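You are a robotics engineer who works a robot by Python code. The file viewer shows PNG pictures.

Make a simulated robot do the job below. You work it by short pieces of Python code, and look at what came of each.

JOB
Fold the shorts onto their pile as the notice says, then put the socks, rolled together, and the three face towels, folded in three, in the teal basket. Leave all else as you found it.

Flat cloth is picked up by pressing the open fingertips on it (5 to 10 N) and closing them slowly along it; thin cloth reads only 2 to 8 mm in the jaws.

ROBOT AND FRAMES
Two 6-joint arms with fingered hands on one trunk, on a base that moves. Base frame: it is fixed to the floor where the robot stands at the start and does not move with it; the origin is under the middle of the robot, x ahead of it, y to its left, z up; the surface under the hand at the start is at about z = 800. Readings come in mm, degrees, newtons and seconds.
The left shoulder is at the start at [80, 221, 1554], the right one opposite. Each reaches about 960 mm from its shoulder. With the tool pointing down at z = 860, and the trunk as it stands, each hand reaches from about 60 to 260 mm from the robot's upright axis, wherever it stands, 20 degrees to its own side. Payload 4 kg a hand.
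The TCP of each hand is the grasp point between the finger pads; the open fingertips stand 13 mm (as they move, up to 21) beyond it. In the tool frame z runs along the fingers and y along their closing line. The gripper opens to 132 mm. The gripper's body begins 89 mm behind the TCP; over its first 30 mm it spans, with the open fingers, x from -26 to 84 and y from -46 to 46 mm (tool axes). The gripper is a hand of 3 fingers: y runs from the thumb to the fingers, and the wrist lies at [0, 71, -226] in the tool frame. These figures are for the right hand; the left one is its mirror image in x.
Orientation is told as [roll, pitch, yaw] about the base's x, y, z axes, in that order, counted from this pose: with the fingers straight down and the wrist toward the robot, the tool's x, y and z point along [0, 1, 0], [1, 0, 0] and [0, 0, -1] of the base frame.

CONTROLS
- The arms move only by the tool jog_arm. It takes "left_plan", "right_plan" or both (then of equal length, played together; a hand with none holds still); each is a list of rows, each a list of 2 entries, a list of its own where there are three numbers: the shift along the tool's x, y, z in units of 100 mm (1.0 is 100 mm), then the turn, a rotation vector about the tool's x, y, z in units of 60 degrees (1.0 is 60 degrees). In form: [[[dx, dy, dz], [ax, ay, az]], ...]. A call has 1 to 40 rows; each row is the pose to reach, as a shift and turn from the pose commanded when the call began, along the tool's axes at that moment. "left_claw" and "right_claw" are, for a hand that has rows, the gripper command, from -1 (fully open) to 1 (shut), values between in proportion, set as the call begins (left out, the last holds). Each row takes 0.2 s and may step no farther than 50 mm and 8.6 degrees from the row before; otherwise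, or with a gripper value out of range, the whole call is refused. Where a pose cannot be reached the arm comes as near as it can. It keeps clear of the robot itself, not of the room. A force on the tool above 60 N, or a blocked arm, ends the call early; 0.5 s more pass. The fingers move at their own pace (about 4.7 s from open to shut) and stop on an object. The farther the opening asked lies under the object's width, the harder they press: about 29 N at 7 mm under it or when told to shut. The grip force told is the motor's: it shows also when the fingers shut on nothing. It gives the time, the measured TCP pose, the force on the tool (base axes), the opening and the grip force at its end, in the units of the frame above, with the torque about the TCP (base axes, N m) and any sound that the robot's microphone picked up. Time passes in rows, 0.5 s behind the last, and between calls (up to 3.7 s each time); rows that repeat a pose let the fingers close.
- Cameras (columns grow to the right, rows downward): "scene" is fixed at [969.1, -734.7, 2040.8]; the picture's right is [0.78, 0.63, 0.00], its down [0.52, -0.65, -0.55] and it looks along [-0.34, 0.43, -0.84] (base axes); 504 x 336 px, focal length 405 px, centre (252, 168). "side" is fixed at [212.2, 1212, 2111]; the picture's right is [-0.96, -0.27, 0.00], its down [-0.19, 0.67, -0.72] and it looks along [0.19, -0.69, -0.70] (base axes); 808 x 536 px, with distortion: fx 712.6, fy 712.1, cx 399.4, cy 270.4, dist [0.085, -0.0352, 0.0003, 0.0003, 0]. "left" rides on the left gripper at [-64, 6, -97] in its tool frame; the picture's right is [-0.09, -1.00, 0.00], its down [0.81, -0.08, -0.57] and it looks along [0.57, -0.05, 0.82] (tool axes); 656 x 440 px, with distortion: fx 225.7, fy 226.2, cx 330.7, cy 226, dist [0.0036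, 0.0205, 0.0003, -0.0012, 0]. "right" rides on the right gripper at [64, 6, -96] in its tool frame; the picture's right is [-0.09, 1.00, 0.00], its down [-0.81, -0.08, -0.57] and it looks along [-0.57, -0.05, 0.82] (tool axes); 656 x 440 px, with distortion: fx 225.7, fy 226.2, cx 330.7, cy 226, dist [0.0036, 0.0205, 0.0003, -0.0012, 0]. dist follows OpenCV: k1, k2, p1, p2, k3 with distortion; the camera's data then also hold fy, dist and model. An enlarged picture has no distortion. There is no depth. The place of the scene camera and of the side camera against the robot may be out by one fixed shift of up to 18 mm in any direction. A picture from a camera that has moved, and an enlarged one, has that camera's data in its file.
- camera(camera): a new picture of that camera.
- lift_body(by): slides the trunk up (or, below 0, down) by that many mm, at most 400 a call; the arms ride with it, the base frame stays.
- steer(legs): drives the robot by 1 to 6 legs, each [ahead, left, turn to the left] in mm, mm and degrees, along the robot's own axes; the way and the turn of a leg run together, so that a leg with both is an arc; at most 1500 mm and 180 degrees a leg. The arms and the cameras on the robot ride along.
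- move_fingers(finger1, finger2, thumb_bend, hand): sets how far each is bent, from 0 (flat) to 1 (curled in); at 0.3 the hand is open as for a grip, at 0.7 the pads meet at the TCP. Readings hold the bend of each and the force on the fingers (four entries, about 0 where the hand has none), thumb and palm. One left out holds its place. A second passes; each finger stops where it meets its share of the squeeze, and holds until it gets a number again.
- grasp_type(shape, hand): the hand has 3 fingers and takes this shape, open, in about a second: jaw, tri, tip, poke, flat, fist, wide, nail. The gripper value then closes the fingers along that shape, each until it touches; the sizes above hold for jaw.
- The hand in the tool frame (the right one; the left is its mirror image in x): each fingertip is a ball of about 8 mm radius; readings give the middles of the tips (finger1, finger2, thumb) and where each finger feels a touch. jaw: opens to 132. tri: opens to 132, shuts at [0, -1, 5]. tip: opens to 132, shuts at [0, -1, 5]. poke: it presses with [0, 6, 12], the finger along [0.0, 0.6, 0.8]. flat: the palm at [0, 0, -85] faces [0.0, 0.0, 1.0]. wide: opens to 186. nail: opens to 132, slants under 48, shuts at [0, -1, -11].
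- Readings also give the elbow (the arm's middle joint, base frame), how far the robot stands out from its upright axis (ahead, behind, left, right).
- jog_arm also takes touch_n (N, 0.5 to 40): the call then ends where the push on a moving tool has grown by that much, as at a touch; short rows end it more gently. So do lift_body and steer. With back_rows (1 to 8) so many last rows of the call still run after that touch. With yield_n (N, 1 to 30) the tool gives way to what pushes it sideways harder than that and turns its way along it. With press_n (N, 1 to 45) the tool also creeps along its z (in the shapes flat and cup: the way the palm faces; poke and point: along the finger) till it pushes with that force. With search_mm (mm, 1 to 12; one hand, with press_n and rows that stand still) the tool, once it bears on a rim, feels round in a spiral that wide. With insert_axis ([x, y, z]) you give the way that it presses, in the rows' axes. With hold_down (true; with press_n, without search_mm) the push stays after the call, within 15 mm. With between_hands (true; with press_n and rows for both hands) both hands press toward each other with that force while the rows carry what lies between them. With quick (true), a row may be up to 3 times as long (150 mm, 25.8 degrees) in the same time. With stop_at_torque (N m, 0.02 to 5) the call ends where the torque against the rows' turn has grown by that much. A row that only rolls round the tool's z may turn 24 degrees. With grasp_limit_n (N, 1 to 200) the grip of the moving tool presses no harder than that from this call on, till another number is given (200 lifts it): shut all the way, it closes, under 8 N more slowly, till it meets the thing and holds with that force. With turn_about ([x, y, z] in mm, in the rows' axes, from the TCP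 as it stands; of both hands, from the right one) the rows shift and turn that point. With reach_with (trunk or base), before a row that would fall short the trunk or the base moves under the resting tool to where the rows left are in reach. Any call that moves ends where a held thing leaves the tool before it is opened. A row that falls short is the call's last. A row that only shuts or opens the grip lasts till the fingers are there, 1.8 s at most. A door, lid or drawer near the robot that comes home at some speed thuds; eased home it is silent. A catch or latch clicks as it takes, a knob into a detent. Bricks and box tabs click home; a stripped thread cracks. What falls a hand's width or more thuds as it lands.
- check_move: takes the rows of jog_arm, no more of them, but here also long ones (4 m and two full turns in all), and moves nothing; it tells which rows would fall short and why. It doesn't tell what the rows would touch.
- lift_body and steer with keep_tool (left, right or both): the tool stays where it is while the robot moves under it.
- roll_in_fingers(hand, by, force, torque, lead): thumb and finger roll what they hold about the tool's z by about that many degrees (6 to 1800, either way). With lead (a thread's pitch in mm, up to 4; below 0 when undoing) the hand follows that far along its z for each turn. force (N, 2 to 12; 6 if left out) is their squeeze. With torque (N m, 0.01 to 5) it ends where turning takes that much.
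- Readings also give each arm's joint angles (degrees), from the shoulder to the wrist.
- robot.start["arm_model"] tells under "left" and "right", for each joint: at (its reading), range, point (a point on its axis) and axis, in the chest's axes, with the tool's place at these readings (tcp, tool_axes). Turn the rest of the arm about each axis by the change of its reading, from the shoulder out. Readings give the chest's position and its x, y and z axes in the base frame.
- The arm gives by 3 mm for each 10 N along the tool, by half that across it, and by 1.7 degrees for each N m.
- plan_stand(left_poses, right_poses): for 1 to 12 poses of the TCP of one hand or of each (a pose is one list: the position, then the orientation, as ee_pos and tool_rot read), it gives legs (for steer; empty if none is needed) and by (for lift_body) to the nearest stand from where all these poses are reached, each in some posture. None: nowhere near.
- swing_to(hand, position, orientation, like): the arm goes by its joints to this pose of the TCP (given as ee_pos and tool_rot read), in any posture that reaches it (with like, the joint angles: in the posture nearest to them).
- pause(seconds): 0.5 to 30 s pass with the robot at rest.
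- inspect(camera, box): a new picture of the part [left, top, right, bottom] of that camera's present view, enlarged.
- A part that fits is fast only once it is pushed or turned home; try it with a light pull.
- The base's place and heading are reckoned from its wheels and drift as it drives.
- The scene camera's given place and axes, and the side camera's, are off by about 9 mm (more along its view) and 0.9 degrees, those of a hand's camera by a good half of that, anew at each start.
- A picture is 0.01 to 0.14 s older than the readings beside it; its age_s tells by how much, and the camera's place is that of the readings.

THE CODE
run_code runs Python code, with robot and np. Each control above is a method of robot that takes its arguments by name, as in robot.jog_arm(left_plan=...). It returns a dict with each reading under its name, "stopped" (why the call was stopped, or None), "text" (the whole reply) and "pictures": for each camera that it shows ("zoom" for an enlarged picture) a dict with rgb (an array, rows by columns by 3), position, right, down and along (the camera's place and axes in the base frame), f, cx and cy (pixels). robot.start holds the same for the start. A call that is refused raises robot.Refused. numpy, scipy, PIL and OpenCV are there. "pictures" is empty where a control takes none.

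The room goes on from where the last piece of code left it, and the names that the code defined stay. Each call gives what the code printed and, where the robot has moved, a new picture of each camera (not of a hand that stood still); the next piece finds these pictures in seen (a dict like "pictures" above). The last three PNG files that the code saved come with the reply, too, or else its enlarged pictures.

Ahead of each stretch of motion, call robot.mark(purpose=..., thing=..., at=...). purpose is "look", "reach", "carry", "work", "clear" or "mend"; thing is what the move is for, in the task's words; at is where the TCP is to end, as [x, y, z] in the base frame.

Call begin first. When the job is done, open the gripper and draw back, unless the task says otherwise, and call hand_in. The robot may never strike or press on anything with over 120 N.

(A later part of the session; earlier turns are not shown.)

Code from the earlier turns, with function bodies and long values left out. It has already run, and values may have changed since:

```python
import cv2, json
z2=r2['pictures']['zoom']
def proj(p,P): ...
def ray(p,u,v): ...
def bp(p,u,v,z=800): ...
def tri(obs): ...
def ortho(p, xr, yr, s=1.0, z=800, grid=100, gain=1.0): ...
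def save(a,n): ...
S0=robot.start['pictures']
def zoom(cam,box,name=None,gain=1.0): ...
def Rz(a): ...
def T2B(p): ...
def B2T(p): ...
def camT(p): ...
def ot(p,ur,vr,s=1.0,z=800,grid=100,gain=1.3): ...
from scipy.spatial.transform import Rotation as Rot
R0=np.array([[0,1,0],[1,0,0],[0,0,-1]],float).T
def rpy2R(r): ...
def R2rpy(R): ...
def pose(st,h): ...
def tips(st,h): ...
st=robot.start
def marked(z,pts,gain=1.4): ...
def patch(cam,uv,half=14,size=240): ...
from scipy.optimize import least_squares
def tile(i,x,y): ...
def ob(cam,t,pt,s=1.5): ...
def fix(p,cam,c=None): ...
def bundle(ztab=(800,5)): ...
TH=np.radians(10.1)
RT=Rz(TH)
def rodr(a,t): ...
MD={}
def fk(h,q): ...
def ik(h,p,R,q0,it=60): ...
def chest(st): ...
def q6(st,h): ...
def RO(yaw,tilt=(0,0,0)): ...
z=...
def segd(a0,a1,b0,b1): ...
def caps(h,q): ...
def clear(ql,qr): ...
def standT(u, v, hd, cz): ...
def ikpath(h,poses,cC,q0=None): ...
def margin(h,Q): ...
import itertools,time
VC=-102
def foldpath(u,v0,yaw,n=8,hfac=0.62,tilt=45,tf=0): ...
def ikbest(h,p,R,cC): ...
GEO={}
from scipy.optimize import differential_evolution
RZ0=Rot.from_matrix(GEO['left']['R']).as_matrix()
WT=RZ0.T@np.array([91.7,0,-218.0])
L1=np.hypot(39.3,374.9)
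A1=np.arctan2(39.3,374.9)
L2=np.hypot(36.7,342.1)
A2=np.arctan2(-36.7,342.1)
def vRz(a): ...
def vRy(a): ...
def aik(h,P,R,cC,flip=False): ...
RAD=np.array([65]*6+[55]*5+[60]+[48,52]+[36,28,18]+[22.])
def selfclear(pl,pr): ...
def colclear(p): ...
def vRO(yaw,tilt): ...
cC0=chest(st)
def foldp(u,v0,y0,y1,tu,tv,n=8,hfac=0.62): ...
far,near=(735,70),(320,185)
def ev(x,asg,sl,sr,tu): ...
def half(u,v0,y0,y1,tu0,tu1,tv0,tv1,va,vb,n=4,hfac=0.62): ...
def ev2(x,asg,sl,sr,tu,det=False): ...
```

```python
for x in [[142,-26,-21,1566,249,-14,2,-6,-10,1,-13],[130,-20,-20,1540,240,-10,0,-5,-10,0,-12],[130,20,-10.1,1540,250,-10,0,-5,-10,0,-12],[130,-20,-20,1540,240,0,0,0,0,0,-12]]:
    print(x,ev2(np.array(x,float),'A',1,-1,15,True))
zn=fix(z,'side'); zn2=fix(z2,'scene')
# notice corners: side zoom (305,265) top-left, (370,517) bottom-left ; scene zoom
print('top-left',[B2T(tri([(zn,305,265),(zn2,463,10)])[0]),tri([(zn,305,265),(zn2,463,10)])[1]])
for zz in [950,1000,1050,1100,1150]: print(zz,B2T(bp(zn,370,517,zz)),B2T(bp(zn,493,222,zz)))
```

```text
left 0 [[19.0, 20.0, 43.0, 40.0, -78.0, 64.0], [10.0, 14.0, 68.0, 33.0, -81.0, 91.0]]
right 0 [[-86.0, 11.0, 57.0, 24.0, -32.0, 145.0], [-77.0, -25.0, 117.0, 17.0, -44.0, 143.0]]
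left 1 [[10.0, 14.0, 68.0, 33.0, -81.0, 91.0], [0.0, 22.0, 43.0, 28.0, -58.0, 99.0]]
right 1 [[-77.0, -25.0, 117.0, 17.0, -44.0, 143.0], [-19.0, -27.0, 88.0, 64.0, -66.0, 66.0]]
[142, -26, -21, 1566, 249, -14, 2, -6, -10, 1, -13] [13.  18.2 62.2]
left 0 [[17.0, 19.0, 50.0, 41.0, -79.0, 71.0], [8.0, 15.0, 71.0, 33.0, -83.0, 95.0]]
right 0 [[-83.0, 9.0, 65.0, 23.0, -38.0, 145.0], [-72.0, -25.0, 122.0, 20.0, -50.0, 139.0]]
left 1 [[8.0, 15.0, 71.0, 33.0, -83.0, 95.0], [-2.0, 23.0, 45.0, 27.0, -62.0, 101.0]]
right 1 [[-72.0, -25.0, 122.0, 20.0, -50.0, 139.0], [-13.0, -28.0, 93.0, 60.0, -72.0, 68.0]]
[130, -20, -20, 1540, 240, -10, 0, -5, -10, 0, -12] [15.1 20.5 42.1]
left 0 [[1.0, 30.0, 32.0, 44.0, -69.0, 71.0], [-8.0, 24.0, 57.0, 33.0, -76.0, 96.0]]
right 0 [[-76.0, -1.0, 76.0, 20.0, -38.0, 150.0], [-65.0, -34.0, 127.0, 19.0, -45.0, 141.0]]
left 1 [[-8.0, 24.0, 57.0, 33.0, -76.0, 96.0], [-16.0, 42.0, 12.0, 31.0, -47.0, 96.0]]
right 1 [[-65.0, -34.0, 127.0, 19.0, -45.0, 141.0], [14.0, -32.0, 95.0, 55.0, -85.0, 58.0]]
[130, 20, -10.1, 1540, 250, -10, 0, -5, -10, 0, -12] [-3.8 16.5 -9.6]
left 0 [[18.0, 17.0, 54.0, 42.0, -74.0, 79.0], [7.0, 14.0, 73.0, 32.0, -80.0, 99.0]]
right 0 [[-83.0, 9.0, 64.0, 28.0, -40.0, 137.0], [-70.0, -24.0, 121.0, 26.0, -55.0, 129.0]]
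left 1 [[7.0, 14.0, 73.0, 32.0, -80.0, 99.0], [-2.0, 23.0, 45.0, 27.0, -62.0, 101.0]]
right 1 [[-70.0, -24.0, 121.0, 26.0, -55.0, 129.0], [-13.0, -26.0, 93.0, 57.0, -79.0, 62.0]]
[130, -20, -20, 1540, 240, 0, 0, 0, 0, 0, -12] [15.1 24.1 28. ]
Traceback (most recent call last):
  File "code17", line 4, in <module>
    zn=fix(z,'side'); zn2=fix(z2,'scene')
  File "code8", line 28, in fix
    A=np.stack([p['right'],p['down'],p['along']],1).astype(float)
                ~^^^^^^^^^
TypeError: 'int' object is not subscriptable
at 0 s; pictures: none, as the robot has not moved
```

```python
zn=fix(zoom('side',[170,0,290,260]),'side'); zn2=fix(zoom('scene',[350,80,490,336]),'scene')
X,e=tri([(zn,305,265),(zn2,463,10)]); print('notice top-left',B2T(X),e)
for zz in [950,1000,1050,1100,1150]: print(zz,B2T(bp(zn,370,517,zz)),B2T(bp(zn,493,222,zz)))
from scipy.spatial.transform import Slerp
ST=dict(robot.start)
HS=['left','right']
def upd(r,show=True):
    ST.update({k:v for k,v in r.items() if k not in('pictures',)})
    if show: brief(r)
    return r
def TP(h): return B2T(ST[h+'_ee_pos'])
def brief(r=None):
    s='t=%.1f stopped=%s'%(ST['time'],ST['stopped'])
    for h in HS:
        p,R=pose(ST,h); Rt=RT.T@R
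        s+='\n  %s T=%s rpy=%s F=%s open=%.1f gf=%.1f q=%s'%(h,B2T(p).round(1),R2rpy(Rt).round(0),B2T(ST[h+'_force']).round(1),ST[h+'_opening'],ST[h+'_grasp_force'],q6(ST,h).round(0))
    x,y,hd=ST['robot x, y, heading']; s+='\n  base T=%s hd=%.1f cz=%.0f'%(B2T([x,y,0])[:2].round(0),hd-np.degrees(TH),ST['chest position'][2])
    if r is not None:
        ex=[l for l in r['text'].split('\n') if not any(l.startswith(k) for k in ['time','left_','right_','trunk travel','robot x','stands out','chest '])]
        if ex: s+='\n  '+' | '.join(ex)
    print(s)
def baseT():
    x,y,hd=ST['robot x, y, heading']; return np.array([*B2T([x,y,0])[:2],hd-np.degrees(TH)])
def leg_to(u,v,hd):
    b=baseT(); th=np.radians(hd-b[2]); d=(Rz(-np.radians(b[2]))@[u-b[0],v-b[1],0])[:2]
    V=np.eye(2) if abs(th)<1e-4 else np.array([[np.sin(th),-(1-np.cos(th))],[1-np.cos(th),np.sin(th)]])/th
    a=np.linalg.solve(V,d); return [float(a[0]),float(a[1]),float(np.degrees(th))]
def drive(u,v,hd,**k): return upd(robot.steer(legs=[leg_to(u,v,hd)],**k))
def mark(purpose,thing,atT): robot.mark(purpose=purpose,thing=thing,at=[round(float(x)) for x in T2B(atT)])
def claw(mm): return float(np.clip(1-2*mm/132,-1,1))
def torows(h,P,R):
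    p0,Rc=pose(ST,h)
    return [[(Rc.T@(p-p0)/100).tolist(),(np.degrees(Rot.from_matrix(Rc.T@r).as_rotvec())/60).tolist()] for p,r in zip(P,R)]
def curori(h):
    # (yaw, tilt_u, tilt_v) of the hand in the table frame
    M=RT.T@pose(ST,h)[1]@R0.T; zc=M[:,2]; ax=np.cross([0,0,1],zc); n=np.linalg.norm(ax)
    t=np.zeros(3) if n<1e-9 else ax/n*np.arctan2(n,zc[2])
    Y=Rot.from_rotvec(-t).as_matrix()@M
    return np.array([np.degrees(np.arctan2(Y[1,0],Y[0,0])),*np.degrees(t[:2])])
def cur6(h,near=None):
    o=curori(h)
    if near is not None: o[0]+=360*np.round((near-o[0])/360)
    return np.concatenate([TP(h),o])
from scipy.interpolate import PchipInterpolator
def mkpath(way,step=40,rstep=7.5,nmin=1,ease=True,start=None):
    # way: {hand: list of [u,v,z,yaw,tilt_u,tilt_v]}, equal lengths; smooth curve through them, starting from the present pose
    W={}
    for h,w in way.items():
        w=np.array(w,float); s0=cur6(h,w[0,3]) if start is None else start[h]; W[h]=np.vstack([s0,w])
    seg=np.max([np.maximum(np.linalg.norm(np.diff(w[:,:3],axis=0),axis=1)/step,np.linalg.norm(np.diff(w[:,3:],axis=0),axis=1)/rstep) for w in W.values()],0)+1e-3
    s=np.concatenate([[0],np.cumsum(seg)]); F={h:PchipInterpolator(s,w) for h,w in W.items()}
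    n=max(nmin,int(np.ceil(s[-1])))
    while True:
        t=np.linspace(0,1,n+1)
        if ease: t=t-0.5*np.sin(2*np.pi*t)/(2*np.pi)*(0.5 if n>3 else 0)
        out={};ok=True
        for h in W:
            X=F[h](t*s[-1]); P=T2B(X[:,:3]); R=vRO(X[:,3],np.c_[X[:,4:6],0*t])
            dr=np.degrees(Rot.from_matrix(np.swapaxes(R[:-1],1,2)@R[1:]).magnitude())
            if np.linalg.norm(np.diff(P,axis=0),axis=1).max()>min(48,step*1.3) or dr.max()>8.3: ok=False
            out[h]=(P[1:],R[1:])
        if ok: return out
        n+=1
def assess(path,cC=None,verbose=True):
    cC=cC or chest(ST); D={}; n=len(next(iter(path.values()))[0])
    for h in HS:
        if h in path: D[h]=aik(h,*path[h],cC)
        else:
            p,R=pose(ST,h); D[h]=aik(h,[p]*n,[R]*n,chest(ST))
    cl=selfclear(D['left'][2],D['right'][2])
    if verbose:
        print('rows',n,'arm gap %.0f at %d'%(cl.min(),cl.argmin()),end='; ')
        for h in path: print(h,'margins',D[h][1].min(0).round(0),'col %.0f'%colclear(D[h][2]).min(),end='; ')
        print()
    return D
def check(path):
    n=len(next(iter(path.values()))[0]); idx=np.unique(np.linspace(0,n-1,min(n,40)).round().astype(int))
    r=robot.check_move(**{h+'_plan':torows(h,P[idx],R[idx]) for h,(P,R) in path.items()}); print(r['text']); return r
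def run(path,hold=0,show=True,**k):
    n=len(next(iter(path.values()))[0]); m=int(np.ceil((n+hold)/40)); ch=np.array_split(np.arange(n),m)
    for j,idx in enumerate(ch):
        a={}
        for h,(P,R) in path.items():
            rows=torows(h,P[idx],R[idx]); a[h+'_plan']=rows+([rows[-1]]*hold if j==m-1 else [])
        r=upd(robot.jog_arm(**a,**k),show and j==m-1)
        if r['stopped']:
            if j<m-1 or not show: brief(r)
            break
    return r
mark('reach','shorts',[735,60,900])
r=drive(135,-20,-21)
```

```text
notice top-left [ 947.9    0.  1322.1] [1.84705043873262, 1.8470504387325841]
950 [972.4 -55.1 950. ] [ 966.5 -683.4  950. ]
1000 [ 948.5   -2.6 1000. ] [ 942.8 -603.6 1000. ]
1050 [ 924.6   49.9 1050. ] [ 919.2 -523.8 1050. ]
1100 [ 900.7  102.4 1100. ] [ 895.6 -444.  1100. ]
1150 [ 876.8  154.8 1150. ] [ 871.9 -364.2 1150. ]
t=2.1 stopped=None
  left T=[741.7 -72.6 922.2] rpy=[  0.   0. -21.] F=[-0.1  0.   0.1] open=131.8 gf=0.0 q=[  -5.   36.   39.    3. -115.    5.]
  right T=[ 584.3 -534.   949.2] rpy=[  0.   0. -21.] F=[-0.2  0.   0.6] open=131.8 gf=0.0 q=[   9.   41.   35.   -6. -116.  -10.]
  base T=[134. -23.] hd=-21.4 cz=1554
at 2 s; pictures: scene, right, left, side, 044_zoom.png, 045_zoom.png
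```

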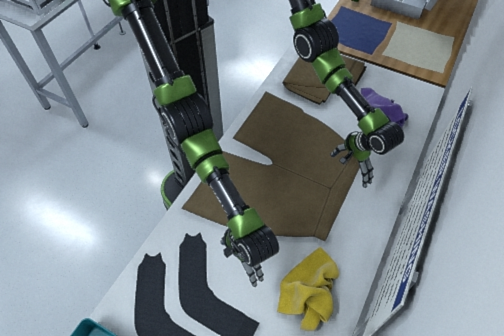

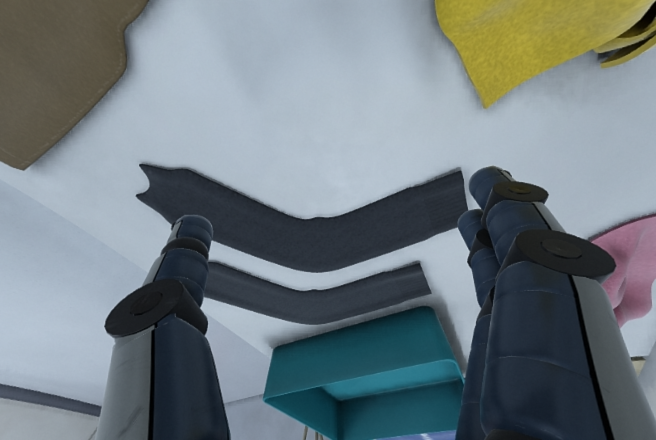

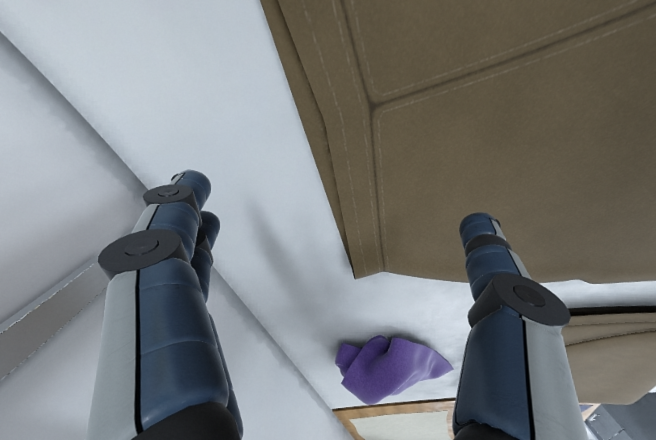

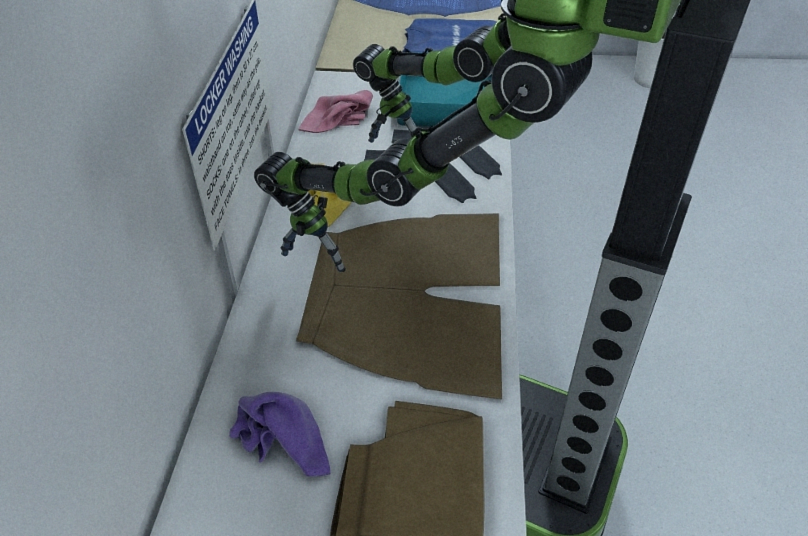

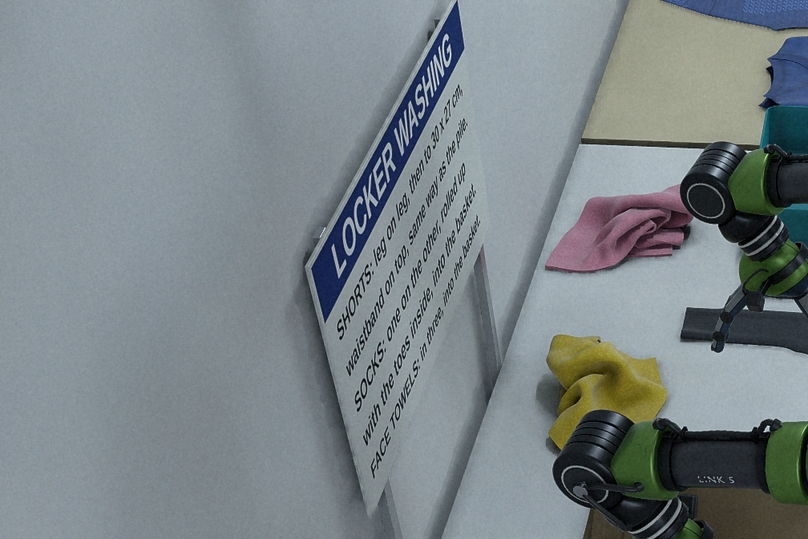

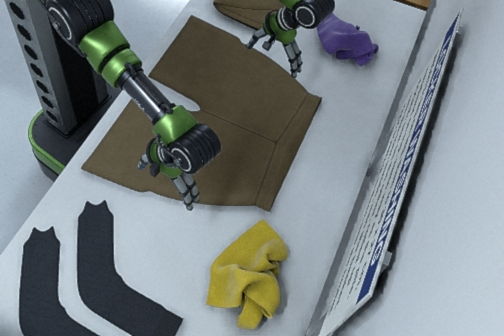

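```python
def zf(cam,box): return fix(zoom(cam,box),cam)
def zT(cam,ur,vr,z=805):
    # enlarged picture that covers a table region
    p=fix(S0[cam],cam) if cam in('side','scene') else fix(robot.camera(camera=cam)['pictures'][cam],cam)
    pts=proj(S0[cam] if cam in('side','scene') else p,T2B([[u,v,zz] for u in ur for v in vr for zz in np.atleast_1d(z)]))
    h,w=p['rgb'].shape[:2]; lo=np.nanmin(pts,0)-8; hi=np.nanmax(pts,0)+8
    return zf(cam,[max(lo[0],0),max(lo[1],0),min(hi[0],w),min(hi[1],h)])
def top(cam,ur,vr,s=1.5,z=805,grid=50,gain=1.4): return ot(zT(cam,ur,vr,z),ur,vr,s,z,grid,gain)
PILE0={c:zT(c,(280,700),(200,620),820) for c in ['scene','side']}
save(np.hstack([ot(PILE0[c],(280,700),(200,620),1.8,822,50,1.5) for c in ['scene','side']]),'o1.png')
pre={'left':[[735,0,915,30,0,0],[735,62,850,82,0,0]],'right':[[400,-200,930,-60,0,0],[318,178,850,-92,0,0]]}
path=mkpath(pre); D=assess(path); check(path)
print(D['left'][0][-1],D['right'][0][-1])
save(np.hstack([marked(zT('side',(600,850),(-200,50),[900,1000]),tips(ST,'left')),cv2.resize(marked(zT('scene',(600,850),(-200,50),[900,1000]),tips(ST,'left')),(808,539))]),'z1.png')
```

```text
rows 20 arm gap 47 at 19; left margins [ 89.  81.   9. 123.  -1.  96.] col 175; right margins [ 23.  51.  16. 124. -16.  30.] col 74; 
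left hand would fall short: row 3, 4, 5, 6 (row 3: joint 5 at its end (1 is at the shoulder); short by 8.0 mm and 4.0 degrees; another posture of the arm reaches the last pose; with reach_with the robot looks for a place from which the rows are in reach)
right hand would fall short: row 1, 2, 3, 4, 5, 6, 7, 8, 9, 10, 11, 12, 13, 14, 15, 16, 17, 18, 19, 20 (row 1: joint 5 at its end (1 is at the shoulder); short by 29.0 mm and 3.0 degrees; another posture of the arm reaches the last pose; with reach_with the robot looks for a place from which the rows are in reach)
left fingertips at the last pose, as now bent (base frame): [[719.0, 265.0, 847.0], [695.0, 265.0, 847.0], [713.0, 116.0, 848.0]]
right fingertips at the last pose, as now bent (base frame): [[301.0, 161.0, 845.0], [277.0, 157.0, 845.0], [268.0, 306.0, 846.0]]
[ 18.3  15.2  59.7  40.7 -81.6  76.2] [-84.    6.8  70.6  23.6 -42.6 142.3]
at 2 s; pictures: scene, side, o1.png, z1.png
```

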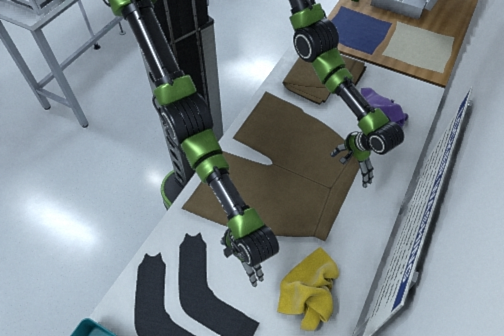

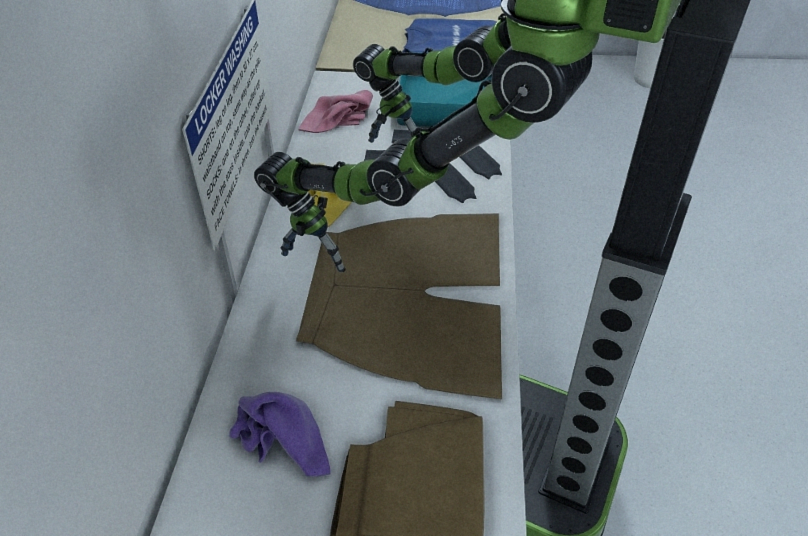

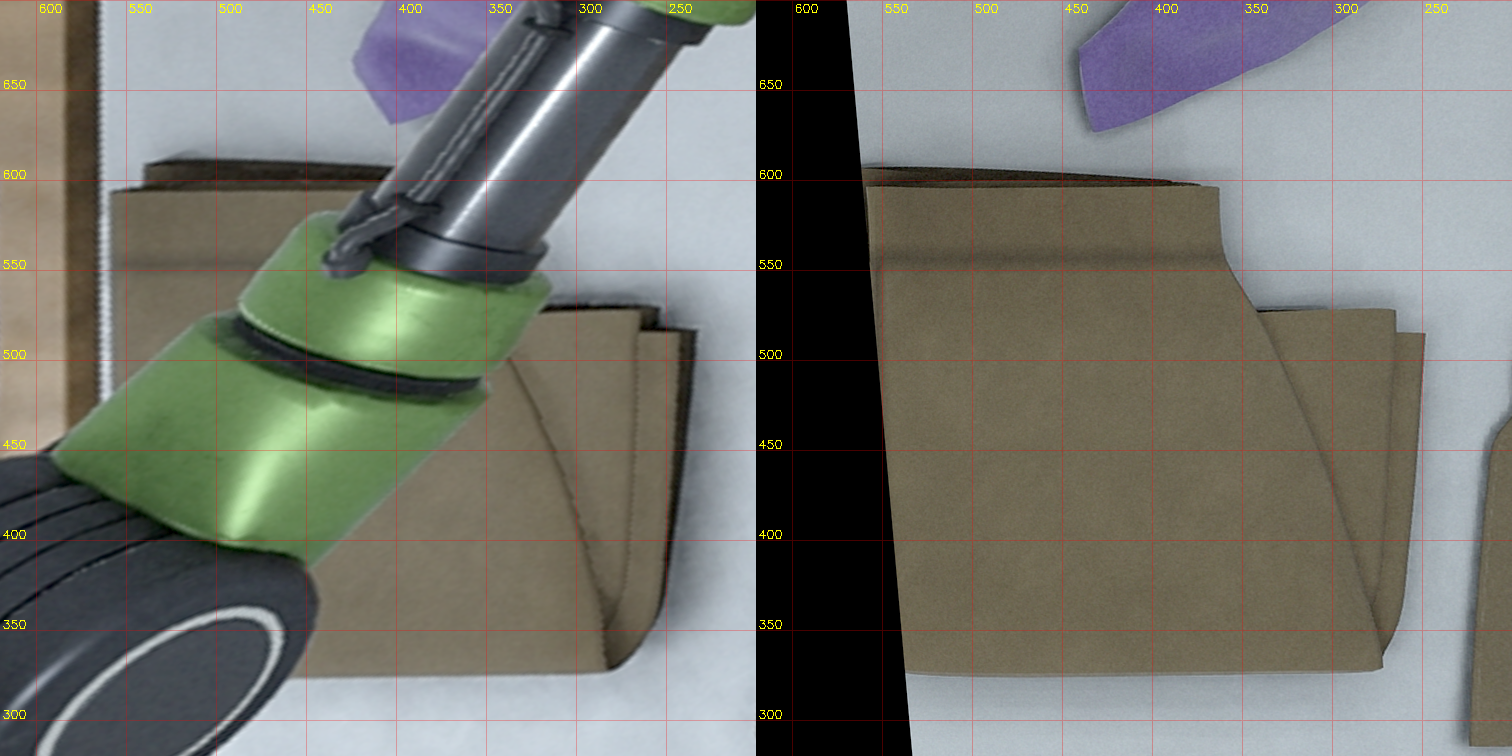

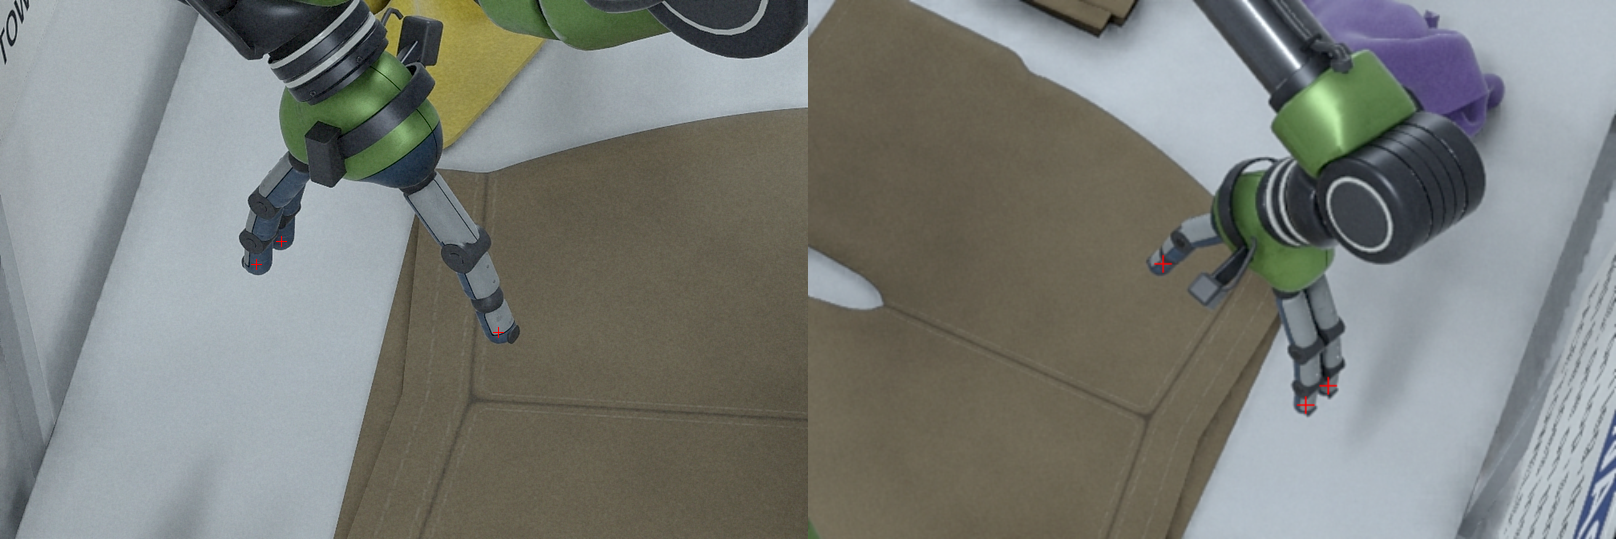

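```python
from scipy.optimize import minimize
def afk(h,Q,cC):
    c,C=cC; s=1 if h=='left' else -1; q=np.radians(Q)
    a1=s*q[:,0]; up=q[:,1]+A1; fo=q[:,1]+q[:,2]+A2
    r=L1*np.sin(up)+L2*np.sin(fo); zz=-L1*np.cos(up)-L2*np.cos(fo)
    W=np.array([74.5,s*221,0.4])+np.stack([r*np.cos(a1),r*np.sin(a1),zz],1)
    R=vRz(a1)@vRy(-(q[:,1]+q[:,2]))@vRz(s*q[:,3])@vRy(-q[:,4])@vRz(s*q[:,5])@RZ0
    return (W+R@WT)@C.T+c, C@R
def X2PR(X):
    X=np.atleast_2d(np.array(X,float)); return T2B(X[:,:3]),vRO(X[:,3],np.c_[X[:,4:6],0*X[:,0]])
def resample(dense,step=42,rstep=7.8,ease=True):
    seg=np.max([np.maximum(np.linalg.norm(np.diff(P,axis=0),axis=1)/step,np.degrees(Rot.from_matrix(np.swapaxes(R[:-1],1,2)@R[1:]).magnitude())/rstep) for P,R in dense.values()],0)+1e-6
    s=np.concatenate([[0],np.cumsum(seg)]); n=int(np.ceil(s[-1]))
    w=np.ones(n+(1 if ease and n>3 else 0))
    if ease and n>3: w[0]=w[-1]=0.5
    t=np.cumsum(w)/w.sum()*s[-1]; t[-1]=s[-1]; t=np.minimum(t,s[-1])
    return {h:(np.stack([np.interp(t,s,P[:,i]) for i in range(3)],1),Slerp(s,Rot.from_matrix(R))(t).as_matrix()) for h,(P,R) in dense.items()}
BOXES=[((925,-640,960),(1000,40,1340)),((270,-1150,790),(625,-855,935))]  # notice, basket (table frame)
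def envclear(pts,cC):
    c,C=cC; W=B2T(pts@C.T+c); d=W[...,2]-800-RAD
    for lo,hi in BOXES: d=np.minimum(d,np.linalg.norm(np.maximum(np.maximum(np.array(lo)-W,W-np.array(hi)),0),axis=-1)-RAD)
    return d.min(1)
def jplan(goal,zmin=880,gap=35,cC=None,q0=None,verbose=True,wrap=None):
    cC=cC or chest(ST); N=21; t=np.linspace(0,1,N); hs=list(goal); Q0={};Q1={}
    for h in HS:
        p,R=pose(ST,h); Q0[h]=aik(h,[p],[R],chest(ST))[0][0] if q0 is None else q0[h]
        Q1[h]=aik(h,*X2PR(goal[h]),cC)[0][0] if h in goal else Q0[h]
    def build(x,t):
        out={}
        for h in HS:
            Q=Q0[h]+t[:,None]*(Q1[h]-Q0[h])
            if h in goal:
                d=x[12*hs.index(h):][:12]; Q=Q+np.sin(np.pi*t)[:,None]*d[:6]+np.sin(2*np.pi*t)[:,None]*d[6:]
            out[h]=(Q,*afk(h,Q,cC))
        return out
    def resid(x):
        o=build(x,t); D={h:aik(h,o[h][1],o[h][2],cC) for h in HS}; r=[0.25*x]
        cl=selfclear(D['left'][2],D['right'][2]); r.append(2*np.maximum(0,min(gap,cl[0],cl[-1])-cl))
        for h in hs:
            Q,P,R=o[h]; rg=MD[h]['rng']; mg=np.minimum(Q-rg[:,0],rg[:,1]-Q); mg[:,2]=np.minimum(147-Q[:,2],Q[:,2]-18)
            want=np.minimum(5,np.minimum(mg[0]+t[:,None]*40,mg[-1]+(1-t[:,None])*40)); r.append(10*np.maximum(0,want-mg).ravel())
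            zl=np.minimum(zmin,np.minimum(P[0,2]+t*400,P[-1,2]+(1-t)*300)); r.append(2*np.maximum(0,zl-P[:,2]))
            cc=colclear(D[h][2]); r.append(2*np.maximum(0,min(40,cc[0],cc[-1])-cc))
            ec=envclear(D[h][2],cC); r.append(2*np.maximum(0,np.minimum(35,np.minimum(ec[0]+t*200,ec[-1]+(1-t)*200))-ec))
            r.append(0.35*np.diff(P,axis=0).ravel())
        return np.concatenate(r)
    s=least_squares(resid,np.zeros(12*len(hs)),max_nfev=40,diff_step=None)
    o=build(s.x,np.linspace(0,1,121)); path=resample({h:o[h][1:] for h in hs})
    if verbose:
        D=assess(path,cC)
        for h in hs: print(h,'goal q',Q1[h].round(0),'env %.0f'%envclear(D[h][2],cC).min(),B2T(path[h][0])[::4].round(0).tolist())
    return path
path=jplan({'left':[735,60,850,82,0,0],'right':[318,178,850,-92,0,0]}); r=check(path)
```

```text
rows 22 arm gap 35 at 18; left margins [ 89.  81.   8. 122.   2.  96.] col 175; right margins [ 23.  67.   2. 140.   2.  30.] col 74; 
left goal q [ 18.  15.  60.  41. -81.  76.] env 32 [[743.0, -71.0, 919.0], [753.0, -53.0, 900.0], [756.0, -24.0, 902.0], [752.0, 4.0, 918.0], [748.0, 30.0, 906.0], [737.0, 56.0, 856.0]]
right goal q [-84.   7.  71.  24. -43. 142.] env 32 [[585.0, -521.0, 941.0], [570.0, -414.0, 899.0], [531.0, -264.0, 881.0], [464.0, -119.0, 892.0], [391.0, 22.0, 902.0], [327.0, 162.0, 856.0]]
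every row is in reach
left fingertips at the last pose, as now bent (base frame): [[720.0, 263.0, 847.0], [696.0, 263.0, 847.0], [713.0, 114.0, 848.0]]
right fingertips at the last pose, as now bent (base frame): [[301.0, 161.0, 845.0], [277.0, 157.0, 845.0], [268.0, 306.0, 846.0]]
at 2 s; pictures: scene, side
```

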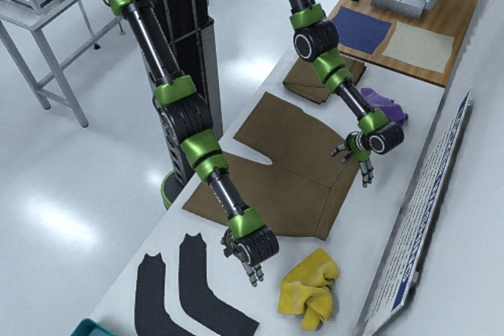

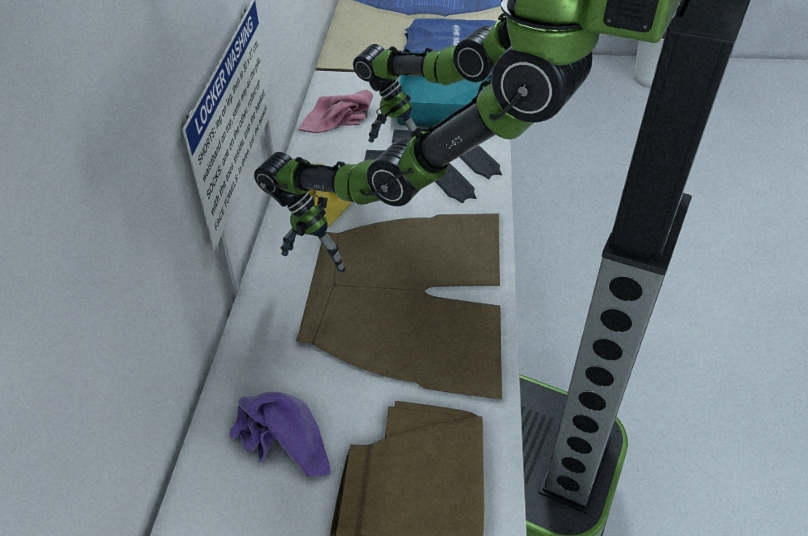

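```python
path=jplan({'left':[735,57,842,86,0,0],'right':[318,175,842,-92,0,0]},verbose=False)
mark('reach','shorts',[735,57,842])
r=run(path,left_claw=claw(45),right_claw=claw(45))
for h in HS: print(ST[h+'_fingertips'],B2T(tips(ST,h)).round(0).tolist())
```

```text
t=7.7 stopped=None
  left T=[732.9  58.7 844.1] rpy=[-0. -0. 86.] F=[ 0.2 -0.   0.4] open=44.5 gf=0.2 q=[ 18.  14.  60.  41. -78.  79.]
  right T=[315.  176.6 841.9] rpy=[  0.   0. -92.] F=[-0.2  0.   0.1] open=45.0 gf=0.1 q=[-85.   7.  70.  24. -41. 142.]
  base T=[134. -23.] hd=-21.4 cz=1554
  left joints allow a turn about the tool's z of: [270.0, -70.0] | right joints allow a turn about the tool's z of: [10.0, -130.0]
[[-12.9, 29.4, 4.9], [11.5, 29.9, 5.1], [0.0, -31.8, 4.1]] [[748.0, 87.0, 839.0], [724.0, 89.0, 839.0], [731.0, 27.0, 840.0]]
[[12.2, 31.2, 5.9], [-11.7, 30.9, 6.9], [0.2, -31.8, 4.3]] [[326.0, 145.0, 836.0], [302.0, 146.0, 835.0], [316.0, 208.0, 838.0]]
at 8 s; pictures: scene, right, left, side
```

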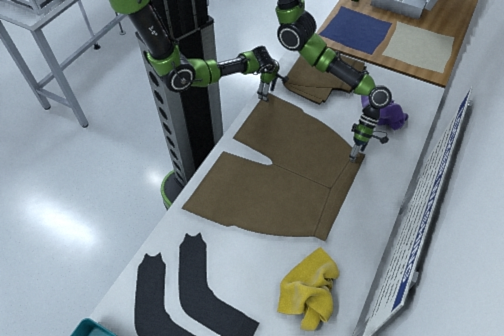

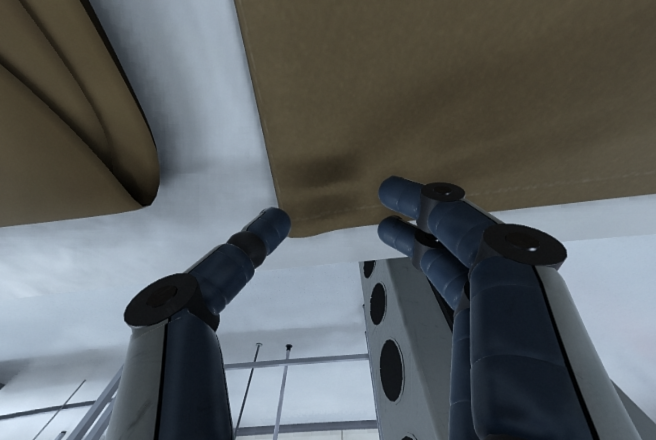

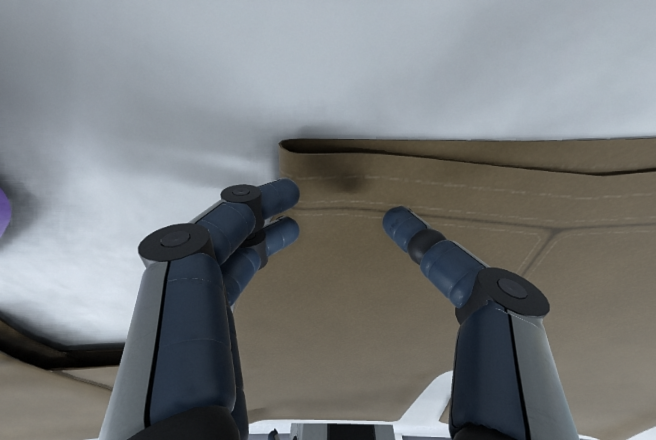

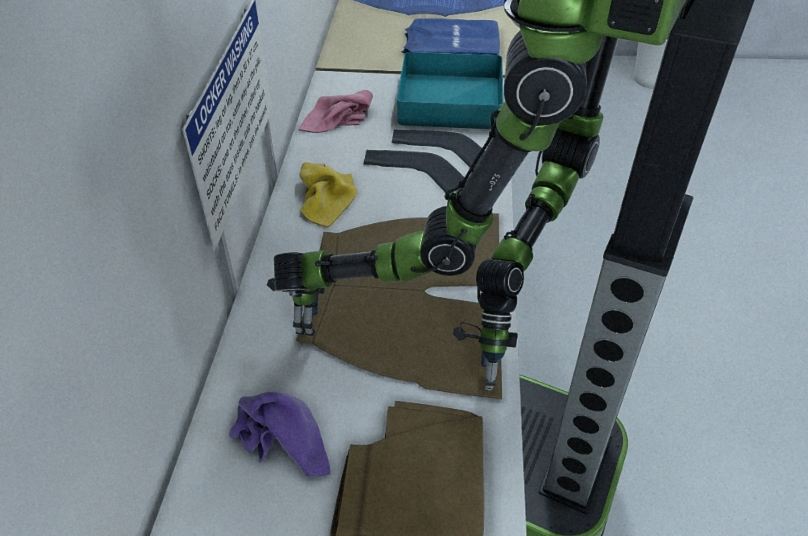

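```python
def cam(c): return fix(robot.camera(camera=c)['pictures'][c],c)
def dots(img,ur,vr,s,ptsT,col=(0,255,0),r=8):
    for p in np.atleast_2d(ptsT): cv2.circle(img,(int(round((vr[1]-p[1])*s)),int(round((ur[1]-p[0])*s))),int(r*s),col,1)
    return img
ims=[]
for h,ur,vr in [('left',(660,820),(-20,140)),('right',(240,400),(100,260))]:
    ims.append(dots(ot(fix(seen[h],h),ur,vr,4,806,20,1.5),ur,vr,4,B2T(tips(ST,h))))
save(np.hstack(ims),'o1.png')
ZB=zf('side',[280,30,530,230]); save(ZB['rgb'],'z1.png')
```

```text
at 8 s; pictures: o1.png, z1.png
```

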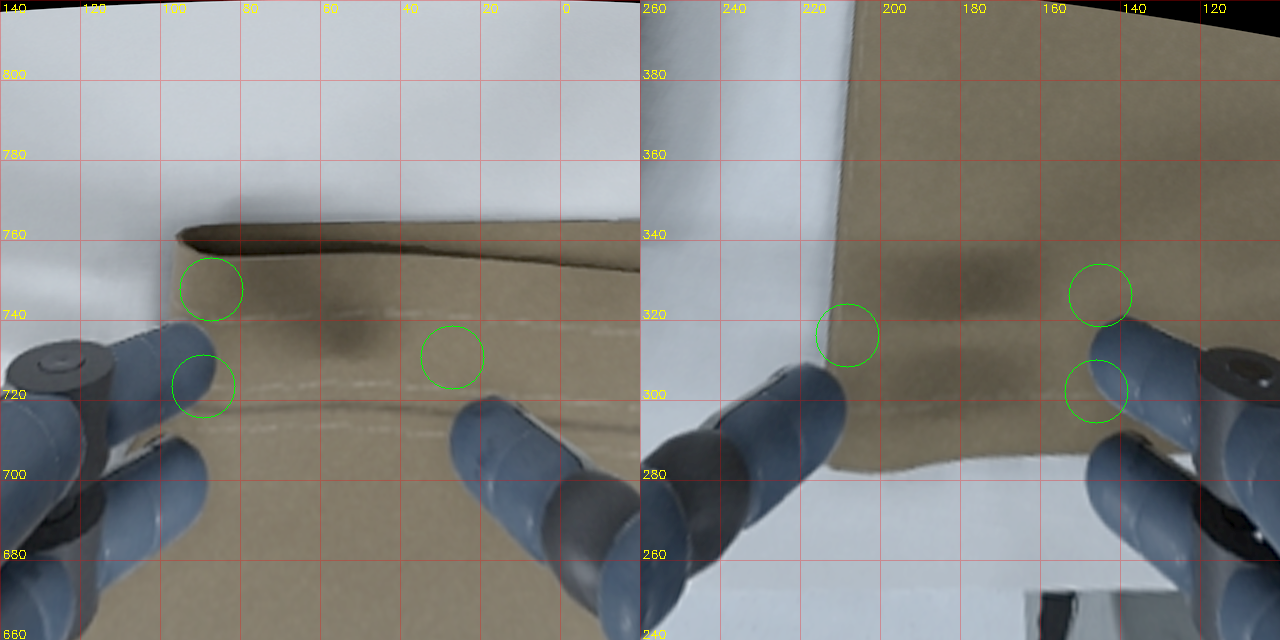

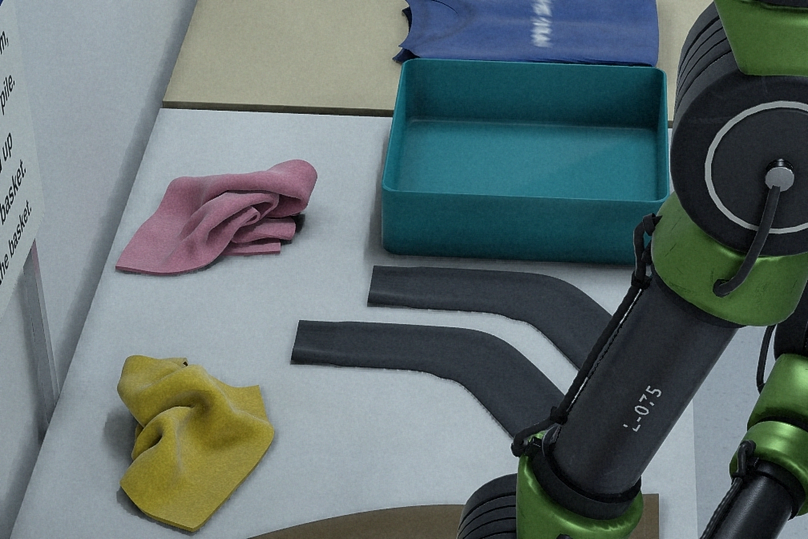

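```python
def still(hs,n,dz=0): return {h+'_plan':[[[0,0,dz/100*min(1,(i+1)/2)],[0,0,0]] for i in range(n)] for h in hs}
def fingers():
    for h in HS: print(h,'tips',B2T(tips(ST,h)).round(0).tolist(),'ff',ST[h+'_finger forces'])
mark('reach','shorts',[733,58,817])
r=upd(robot.jog_arm(**still(HS,8,12),press_n=7)); fingers()
```

```text
t=9.6 stopped=None
  left T=[733.1  58.2 816.2] rpy=[-0. -0. 86.] F=[-1.9  0.2  8.8] open=45.0 gf=0.1 q=[ 18.  17.  51.  42. -73.  75.]
  right T=[315.7 177.3 816. ] rpy=[  0.  -0. -92.] F=[ 0.7 -1.1  6.1] open=45.2 gf=0.1 q=[-84.   9.  62.  26. -37. 139.]
  base T=[134. -23.] hd=-21.4 cz=1554
  left joints allow a turn about the tool's z of: [50.0, -70.0] | right joints allow a turn about the tool's z of: [10.0, -90.0]
left tips [[748.0, 87.0, 811.0], [724.0, 89.0, 811.0], [730.0, 28.0, 812.0]] ff [0.0, 0.0, 0.0, 0.0, 0.0, 0.1]
right tips [[327.0, 145.0, 811.0], [302.0, 147.0, 811.0], [317.0, 209.0, 812.0]] ff [0.1, 0.0, 0.0, 0.0, 0.0, 0.0]
at 10 s; pictures: scene, right, left, side
```

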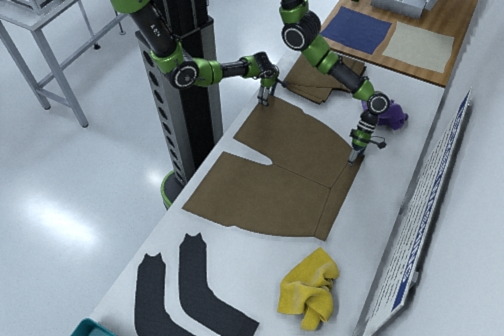

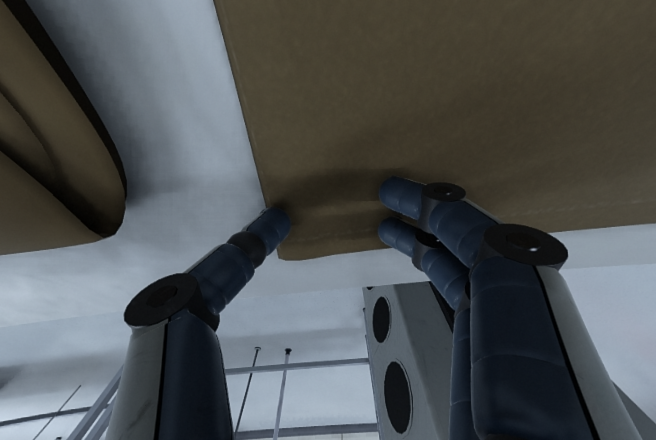

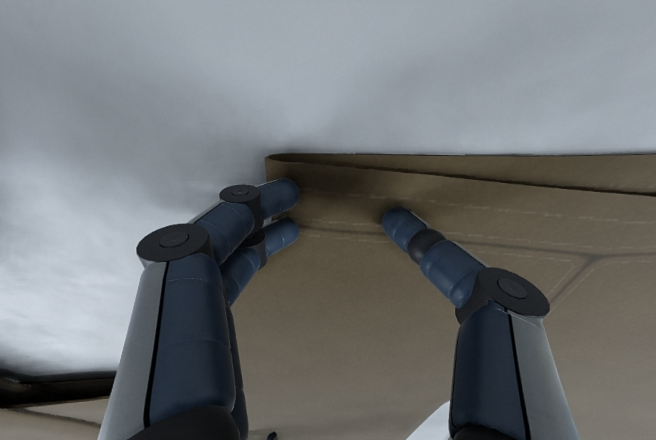

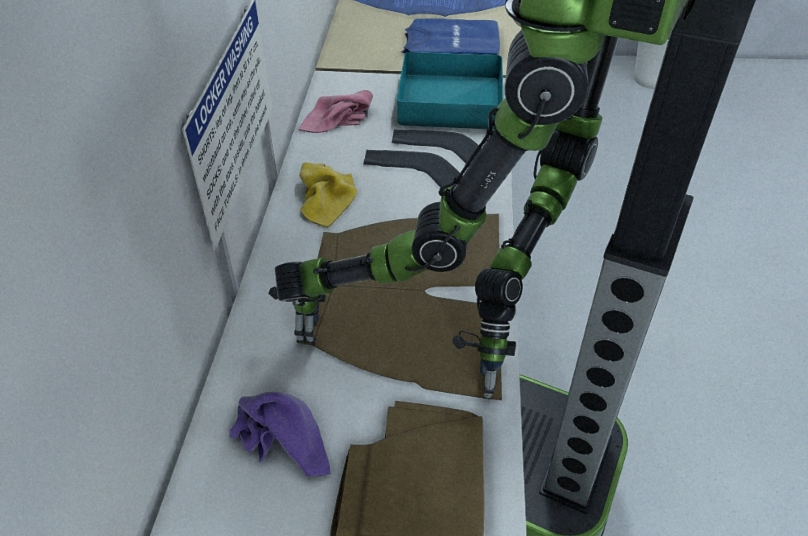

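```python
def pinch(shift,opening=45,press=7,extra=3,**k):
    n=int(np.ceil(opening/28/0.2)); a={}
    for h,d in shift.items():
        p0,Rc=pose(ST,h); dl=Rc.T@T2B([d[0],d[1],0])/100
        a[h+'_plan']=[[(dl*min(1,(i+1)/n)).tolist(),[0,0,0]] for i in range(n+extra)]; a[h+'_claw']=1
    r=upd(robot.jog_arm(**a,press_n=press,**k)); fingers(); return r
mark('reach','shorts',[733,40,816])
r=pinch({'left':(0,-18),'right':(0,-18)})
```

```text
t=12.7 stopped=None
  left T=[732.6  40.3 816.4] rpy=[-0. -0. 86.] F=[-2.4  0.9  4.9] open=3.4 gf=29.5 q=[ 15.  17.  51.  42. -72.  77.]
  right T=[316.1 158.8 814.8] rpy=[  0.  -0. -92.] F=[ 0.7 -0.8  4.3] open=4.4 gf=29.0 q=[-83.   6.  66.  27. -38. 137.]
  base T=[134. -23.] hd=-21.4 cz=1554
  left joints allow a turn about the tool's z of: [50.0, -70.0] | right joints allow a turn about the tool's z of: [10.0, -110.0]
left tips [[745.0, 47.0, 811.0], [721.0, 49.0, 812.0], [732.0, 31.0, 813.0]] ff [0.0, 0.0, 0.0, 0.0, 0.0, 0.1]
right tips [[328.0, 151.0, 811.0], [304.0, 153.0, 811.0], [317.0, 166.0, 813.0]] ff [0.1, 0.0, 0.1, 0.0, 0.0, 0.0]
at 13 s; pictures: scene, right, left, side
```

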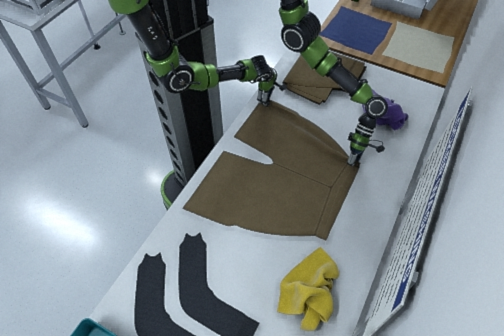

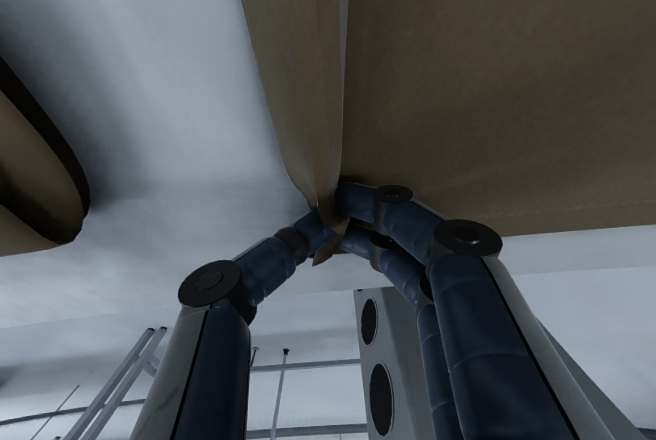

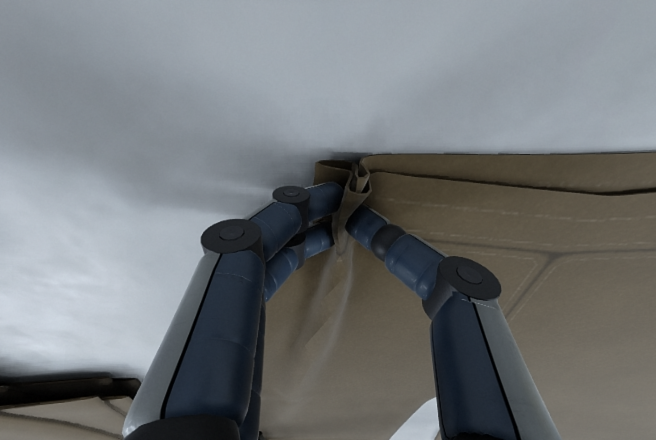

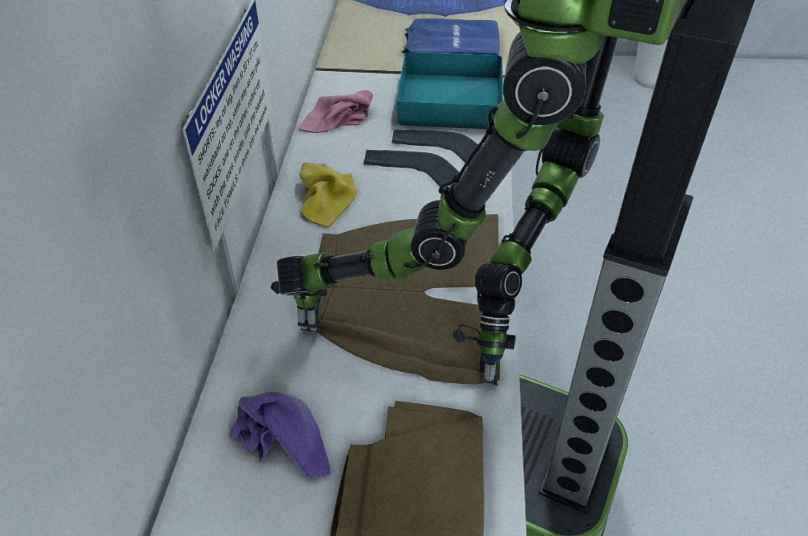

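```python
def arc(u0,u1,r,va,vb,y0,y1,t0,t1,tv0,tv1,hf=0.7,n=4,z0=815):
    a=np.linspace(np.arccos(np.clip((va-VC)/r,-1,1)),np.arccos(np.clip((vb-VC)/r,-1,1)),n+1); t=np.linspace(0,1,n+1)
    return np.stack([u0+(u1-u0)*t,VC+r*np.cos(a),z0+hf*r*np.sin(a),y0+(y1-y0)*t,t0+(t1-t0)*t,tv0+(tv1-tv0)*t],1)
for s in [200,240]:
    up={'left':arc(732.6,730,142,40,VC+s/2,86,88,0,5,0,0,0.75)[1:],'right':arc(316,321,261,159,VC+s/2,-92,-92,0,5,0,-5,0.68)[1:]}
    p1=mkpath(up,step=30); assess(p1)
    dn={'left':arc(730,732,142,VC-s/2,-243,88,90,5,15,0,0,0.75,z0=822),'right':arc(321,317,261,VC-s/2,-362,-92,-95,5,15,-5,-6,0.68,z0=822)}
    b=baseT(); assess(mkpath({h:w[1:] for h,w in dn.items()},start={h:w[0] for h,w in dn.items()}),standT(b[0],b[1]-s,b[2],1554))
s=220
up={'left':arc(732.6,730,142,40,VC+s/2,86,88,0,5,0,0,0.75)[1:],'right':arc(316,321,261,159,VC+s/2,-92,-92,0,5,0,-5,0.68)[1:]}
p1=mkpath(up,step=28); r=check(p1)
if 'every row' in r['text']:
    mark('work','shorts',up['left'][-1][:3]); r=run(p1)
```

```text
rows 9 arm gap 38 at 3; left margins [ 92.  79.  22. 122.  37.  76.] col 165; right margins [ 25.  44.  28. 133.  52.  31.] col 77; 
rows 6 arm gap 103 at 0; left margins [100.  79.  20. 130.  37.  70.] col 163; right margins [ 48.  34.  26. 107.  36.  51.] col 53; 
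rows 8 arm gap 43 at 3; left margins [ 92.  79.  21. 122.  38.  80.] col 166; right margins [ 25.  46.  30. 135.  54.  31.] col 77; 
rows 6 arm gap 95 at 0; left margins [ 97.  79.  24. 129.  38.  73.] col 164; right margins [ 43.  36.  29. 103.  47.  47.] col 77; 
every row is in reach
left fingertips at the last pose, as now bent (base frame): [[728.0, 145.0, 877.0], [704.0, 143.0, 878.0], [719.0, 127.0, 877.0]]
right fingertips at the last pose, as now bent (base frame): [[327.0, 58.0, 971.0], [304.0, 56.0, 969.0], [313.0, 71.0, 973.0]]
t=15.3 stopped=None
  left T=[730.    7.9 881. ] rpy=[ 0. -5. 88.] F=[-1.1  0.3 -0.8] open=3.1 gf=28.8 q=[  9.  13.  70.  36. -78.  94.]
  right T=[320.8   7.2 974.7] rpy=[  5.   5. -92.] F=[-0.4  0.6 -0.8] open=4.7 gf=28.8 q=[-67. -22. 118.  29. -61. 130.]
  base T=[134. -23.] hd=-21.4 cz=1554
  left joints allow a turn about the tool's z of: [280.0, -60.0] | right joints allow a turn about the tool's z of: [20.0, -80.0]
at 15 s; pictures: scene, right, left, side
```

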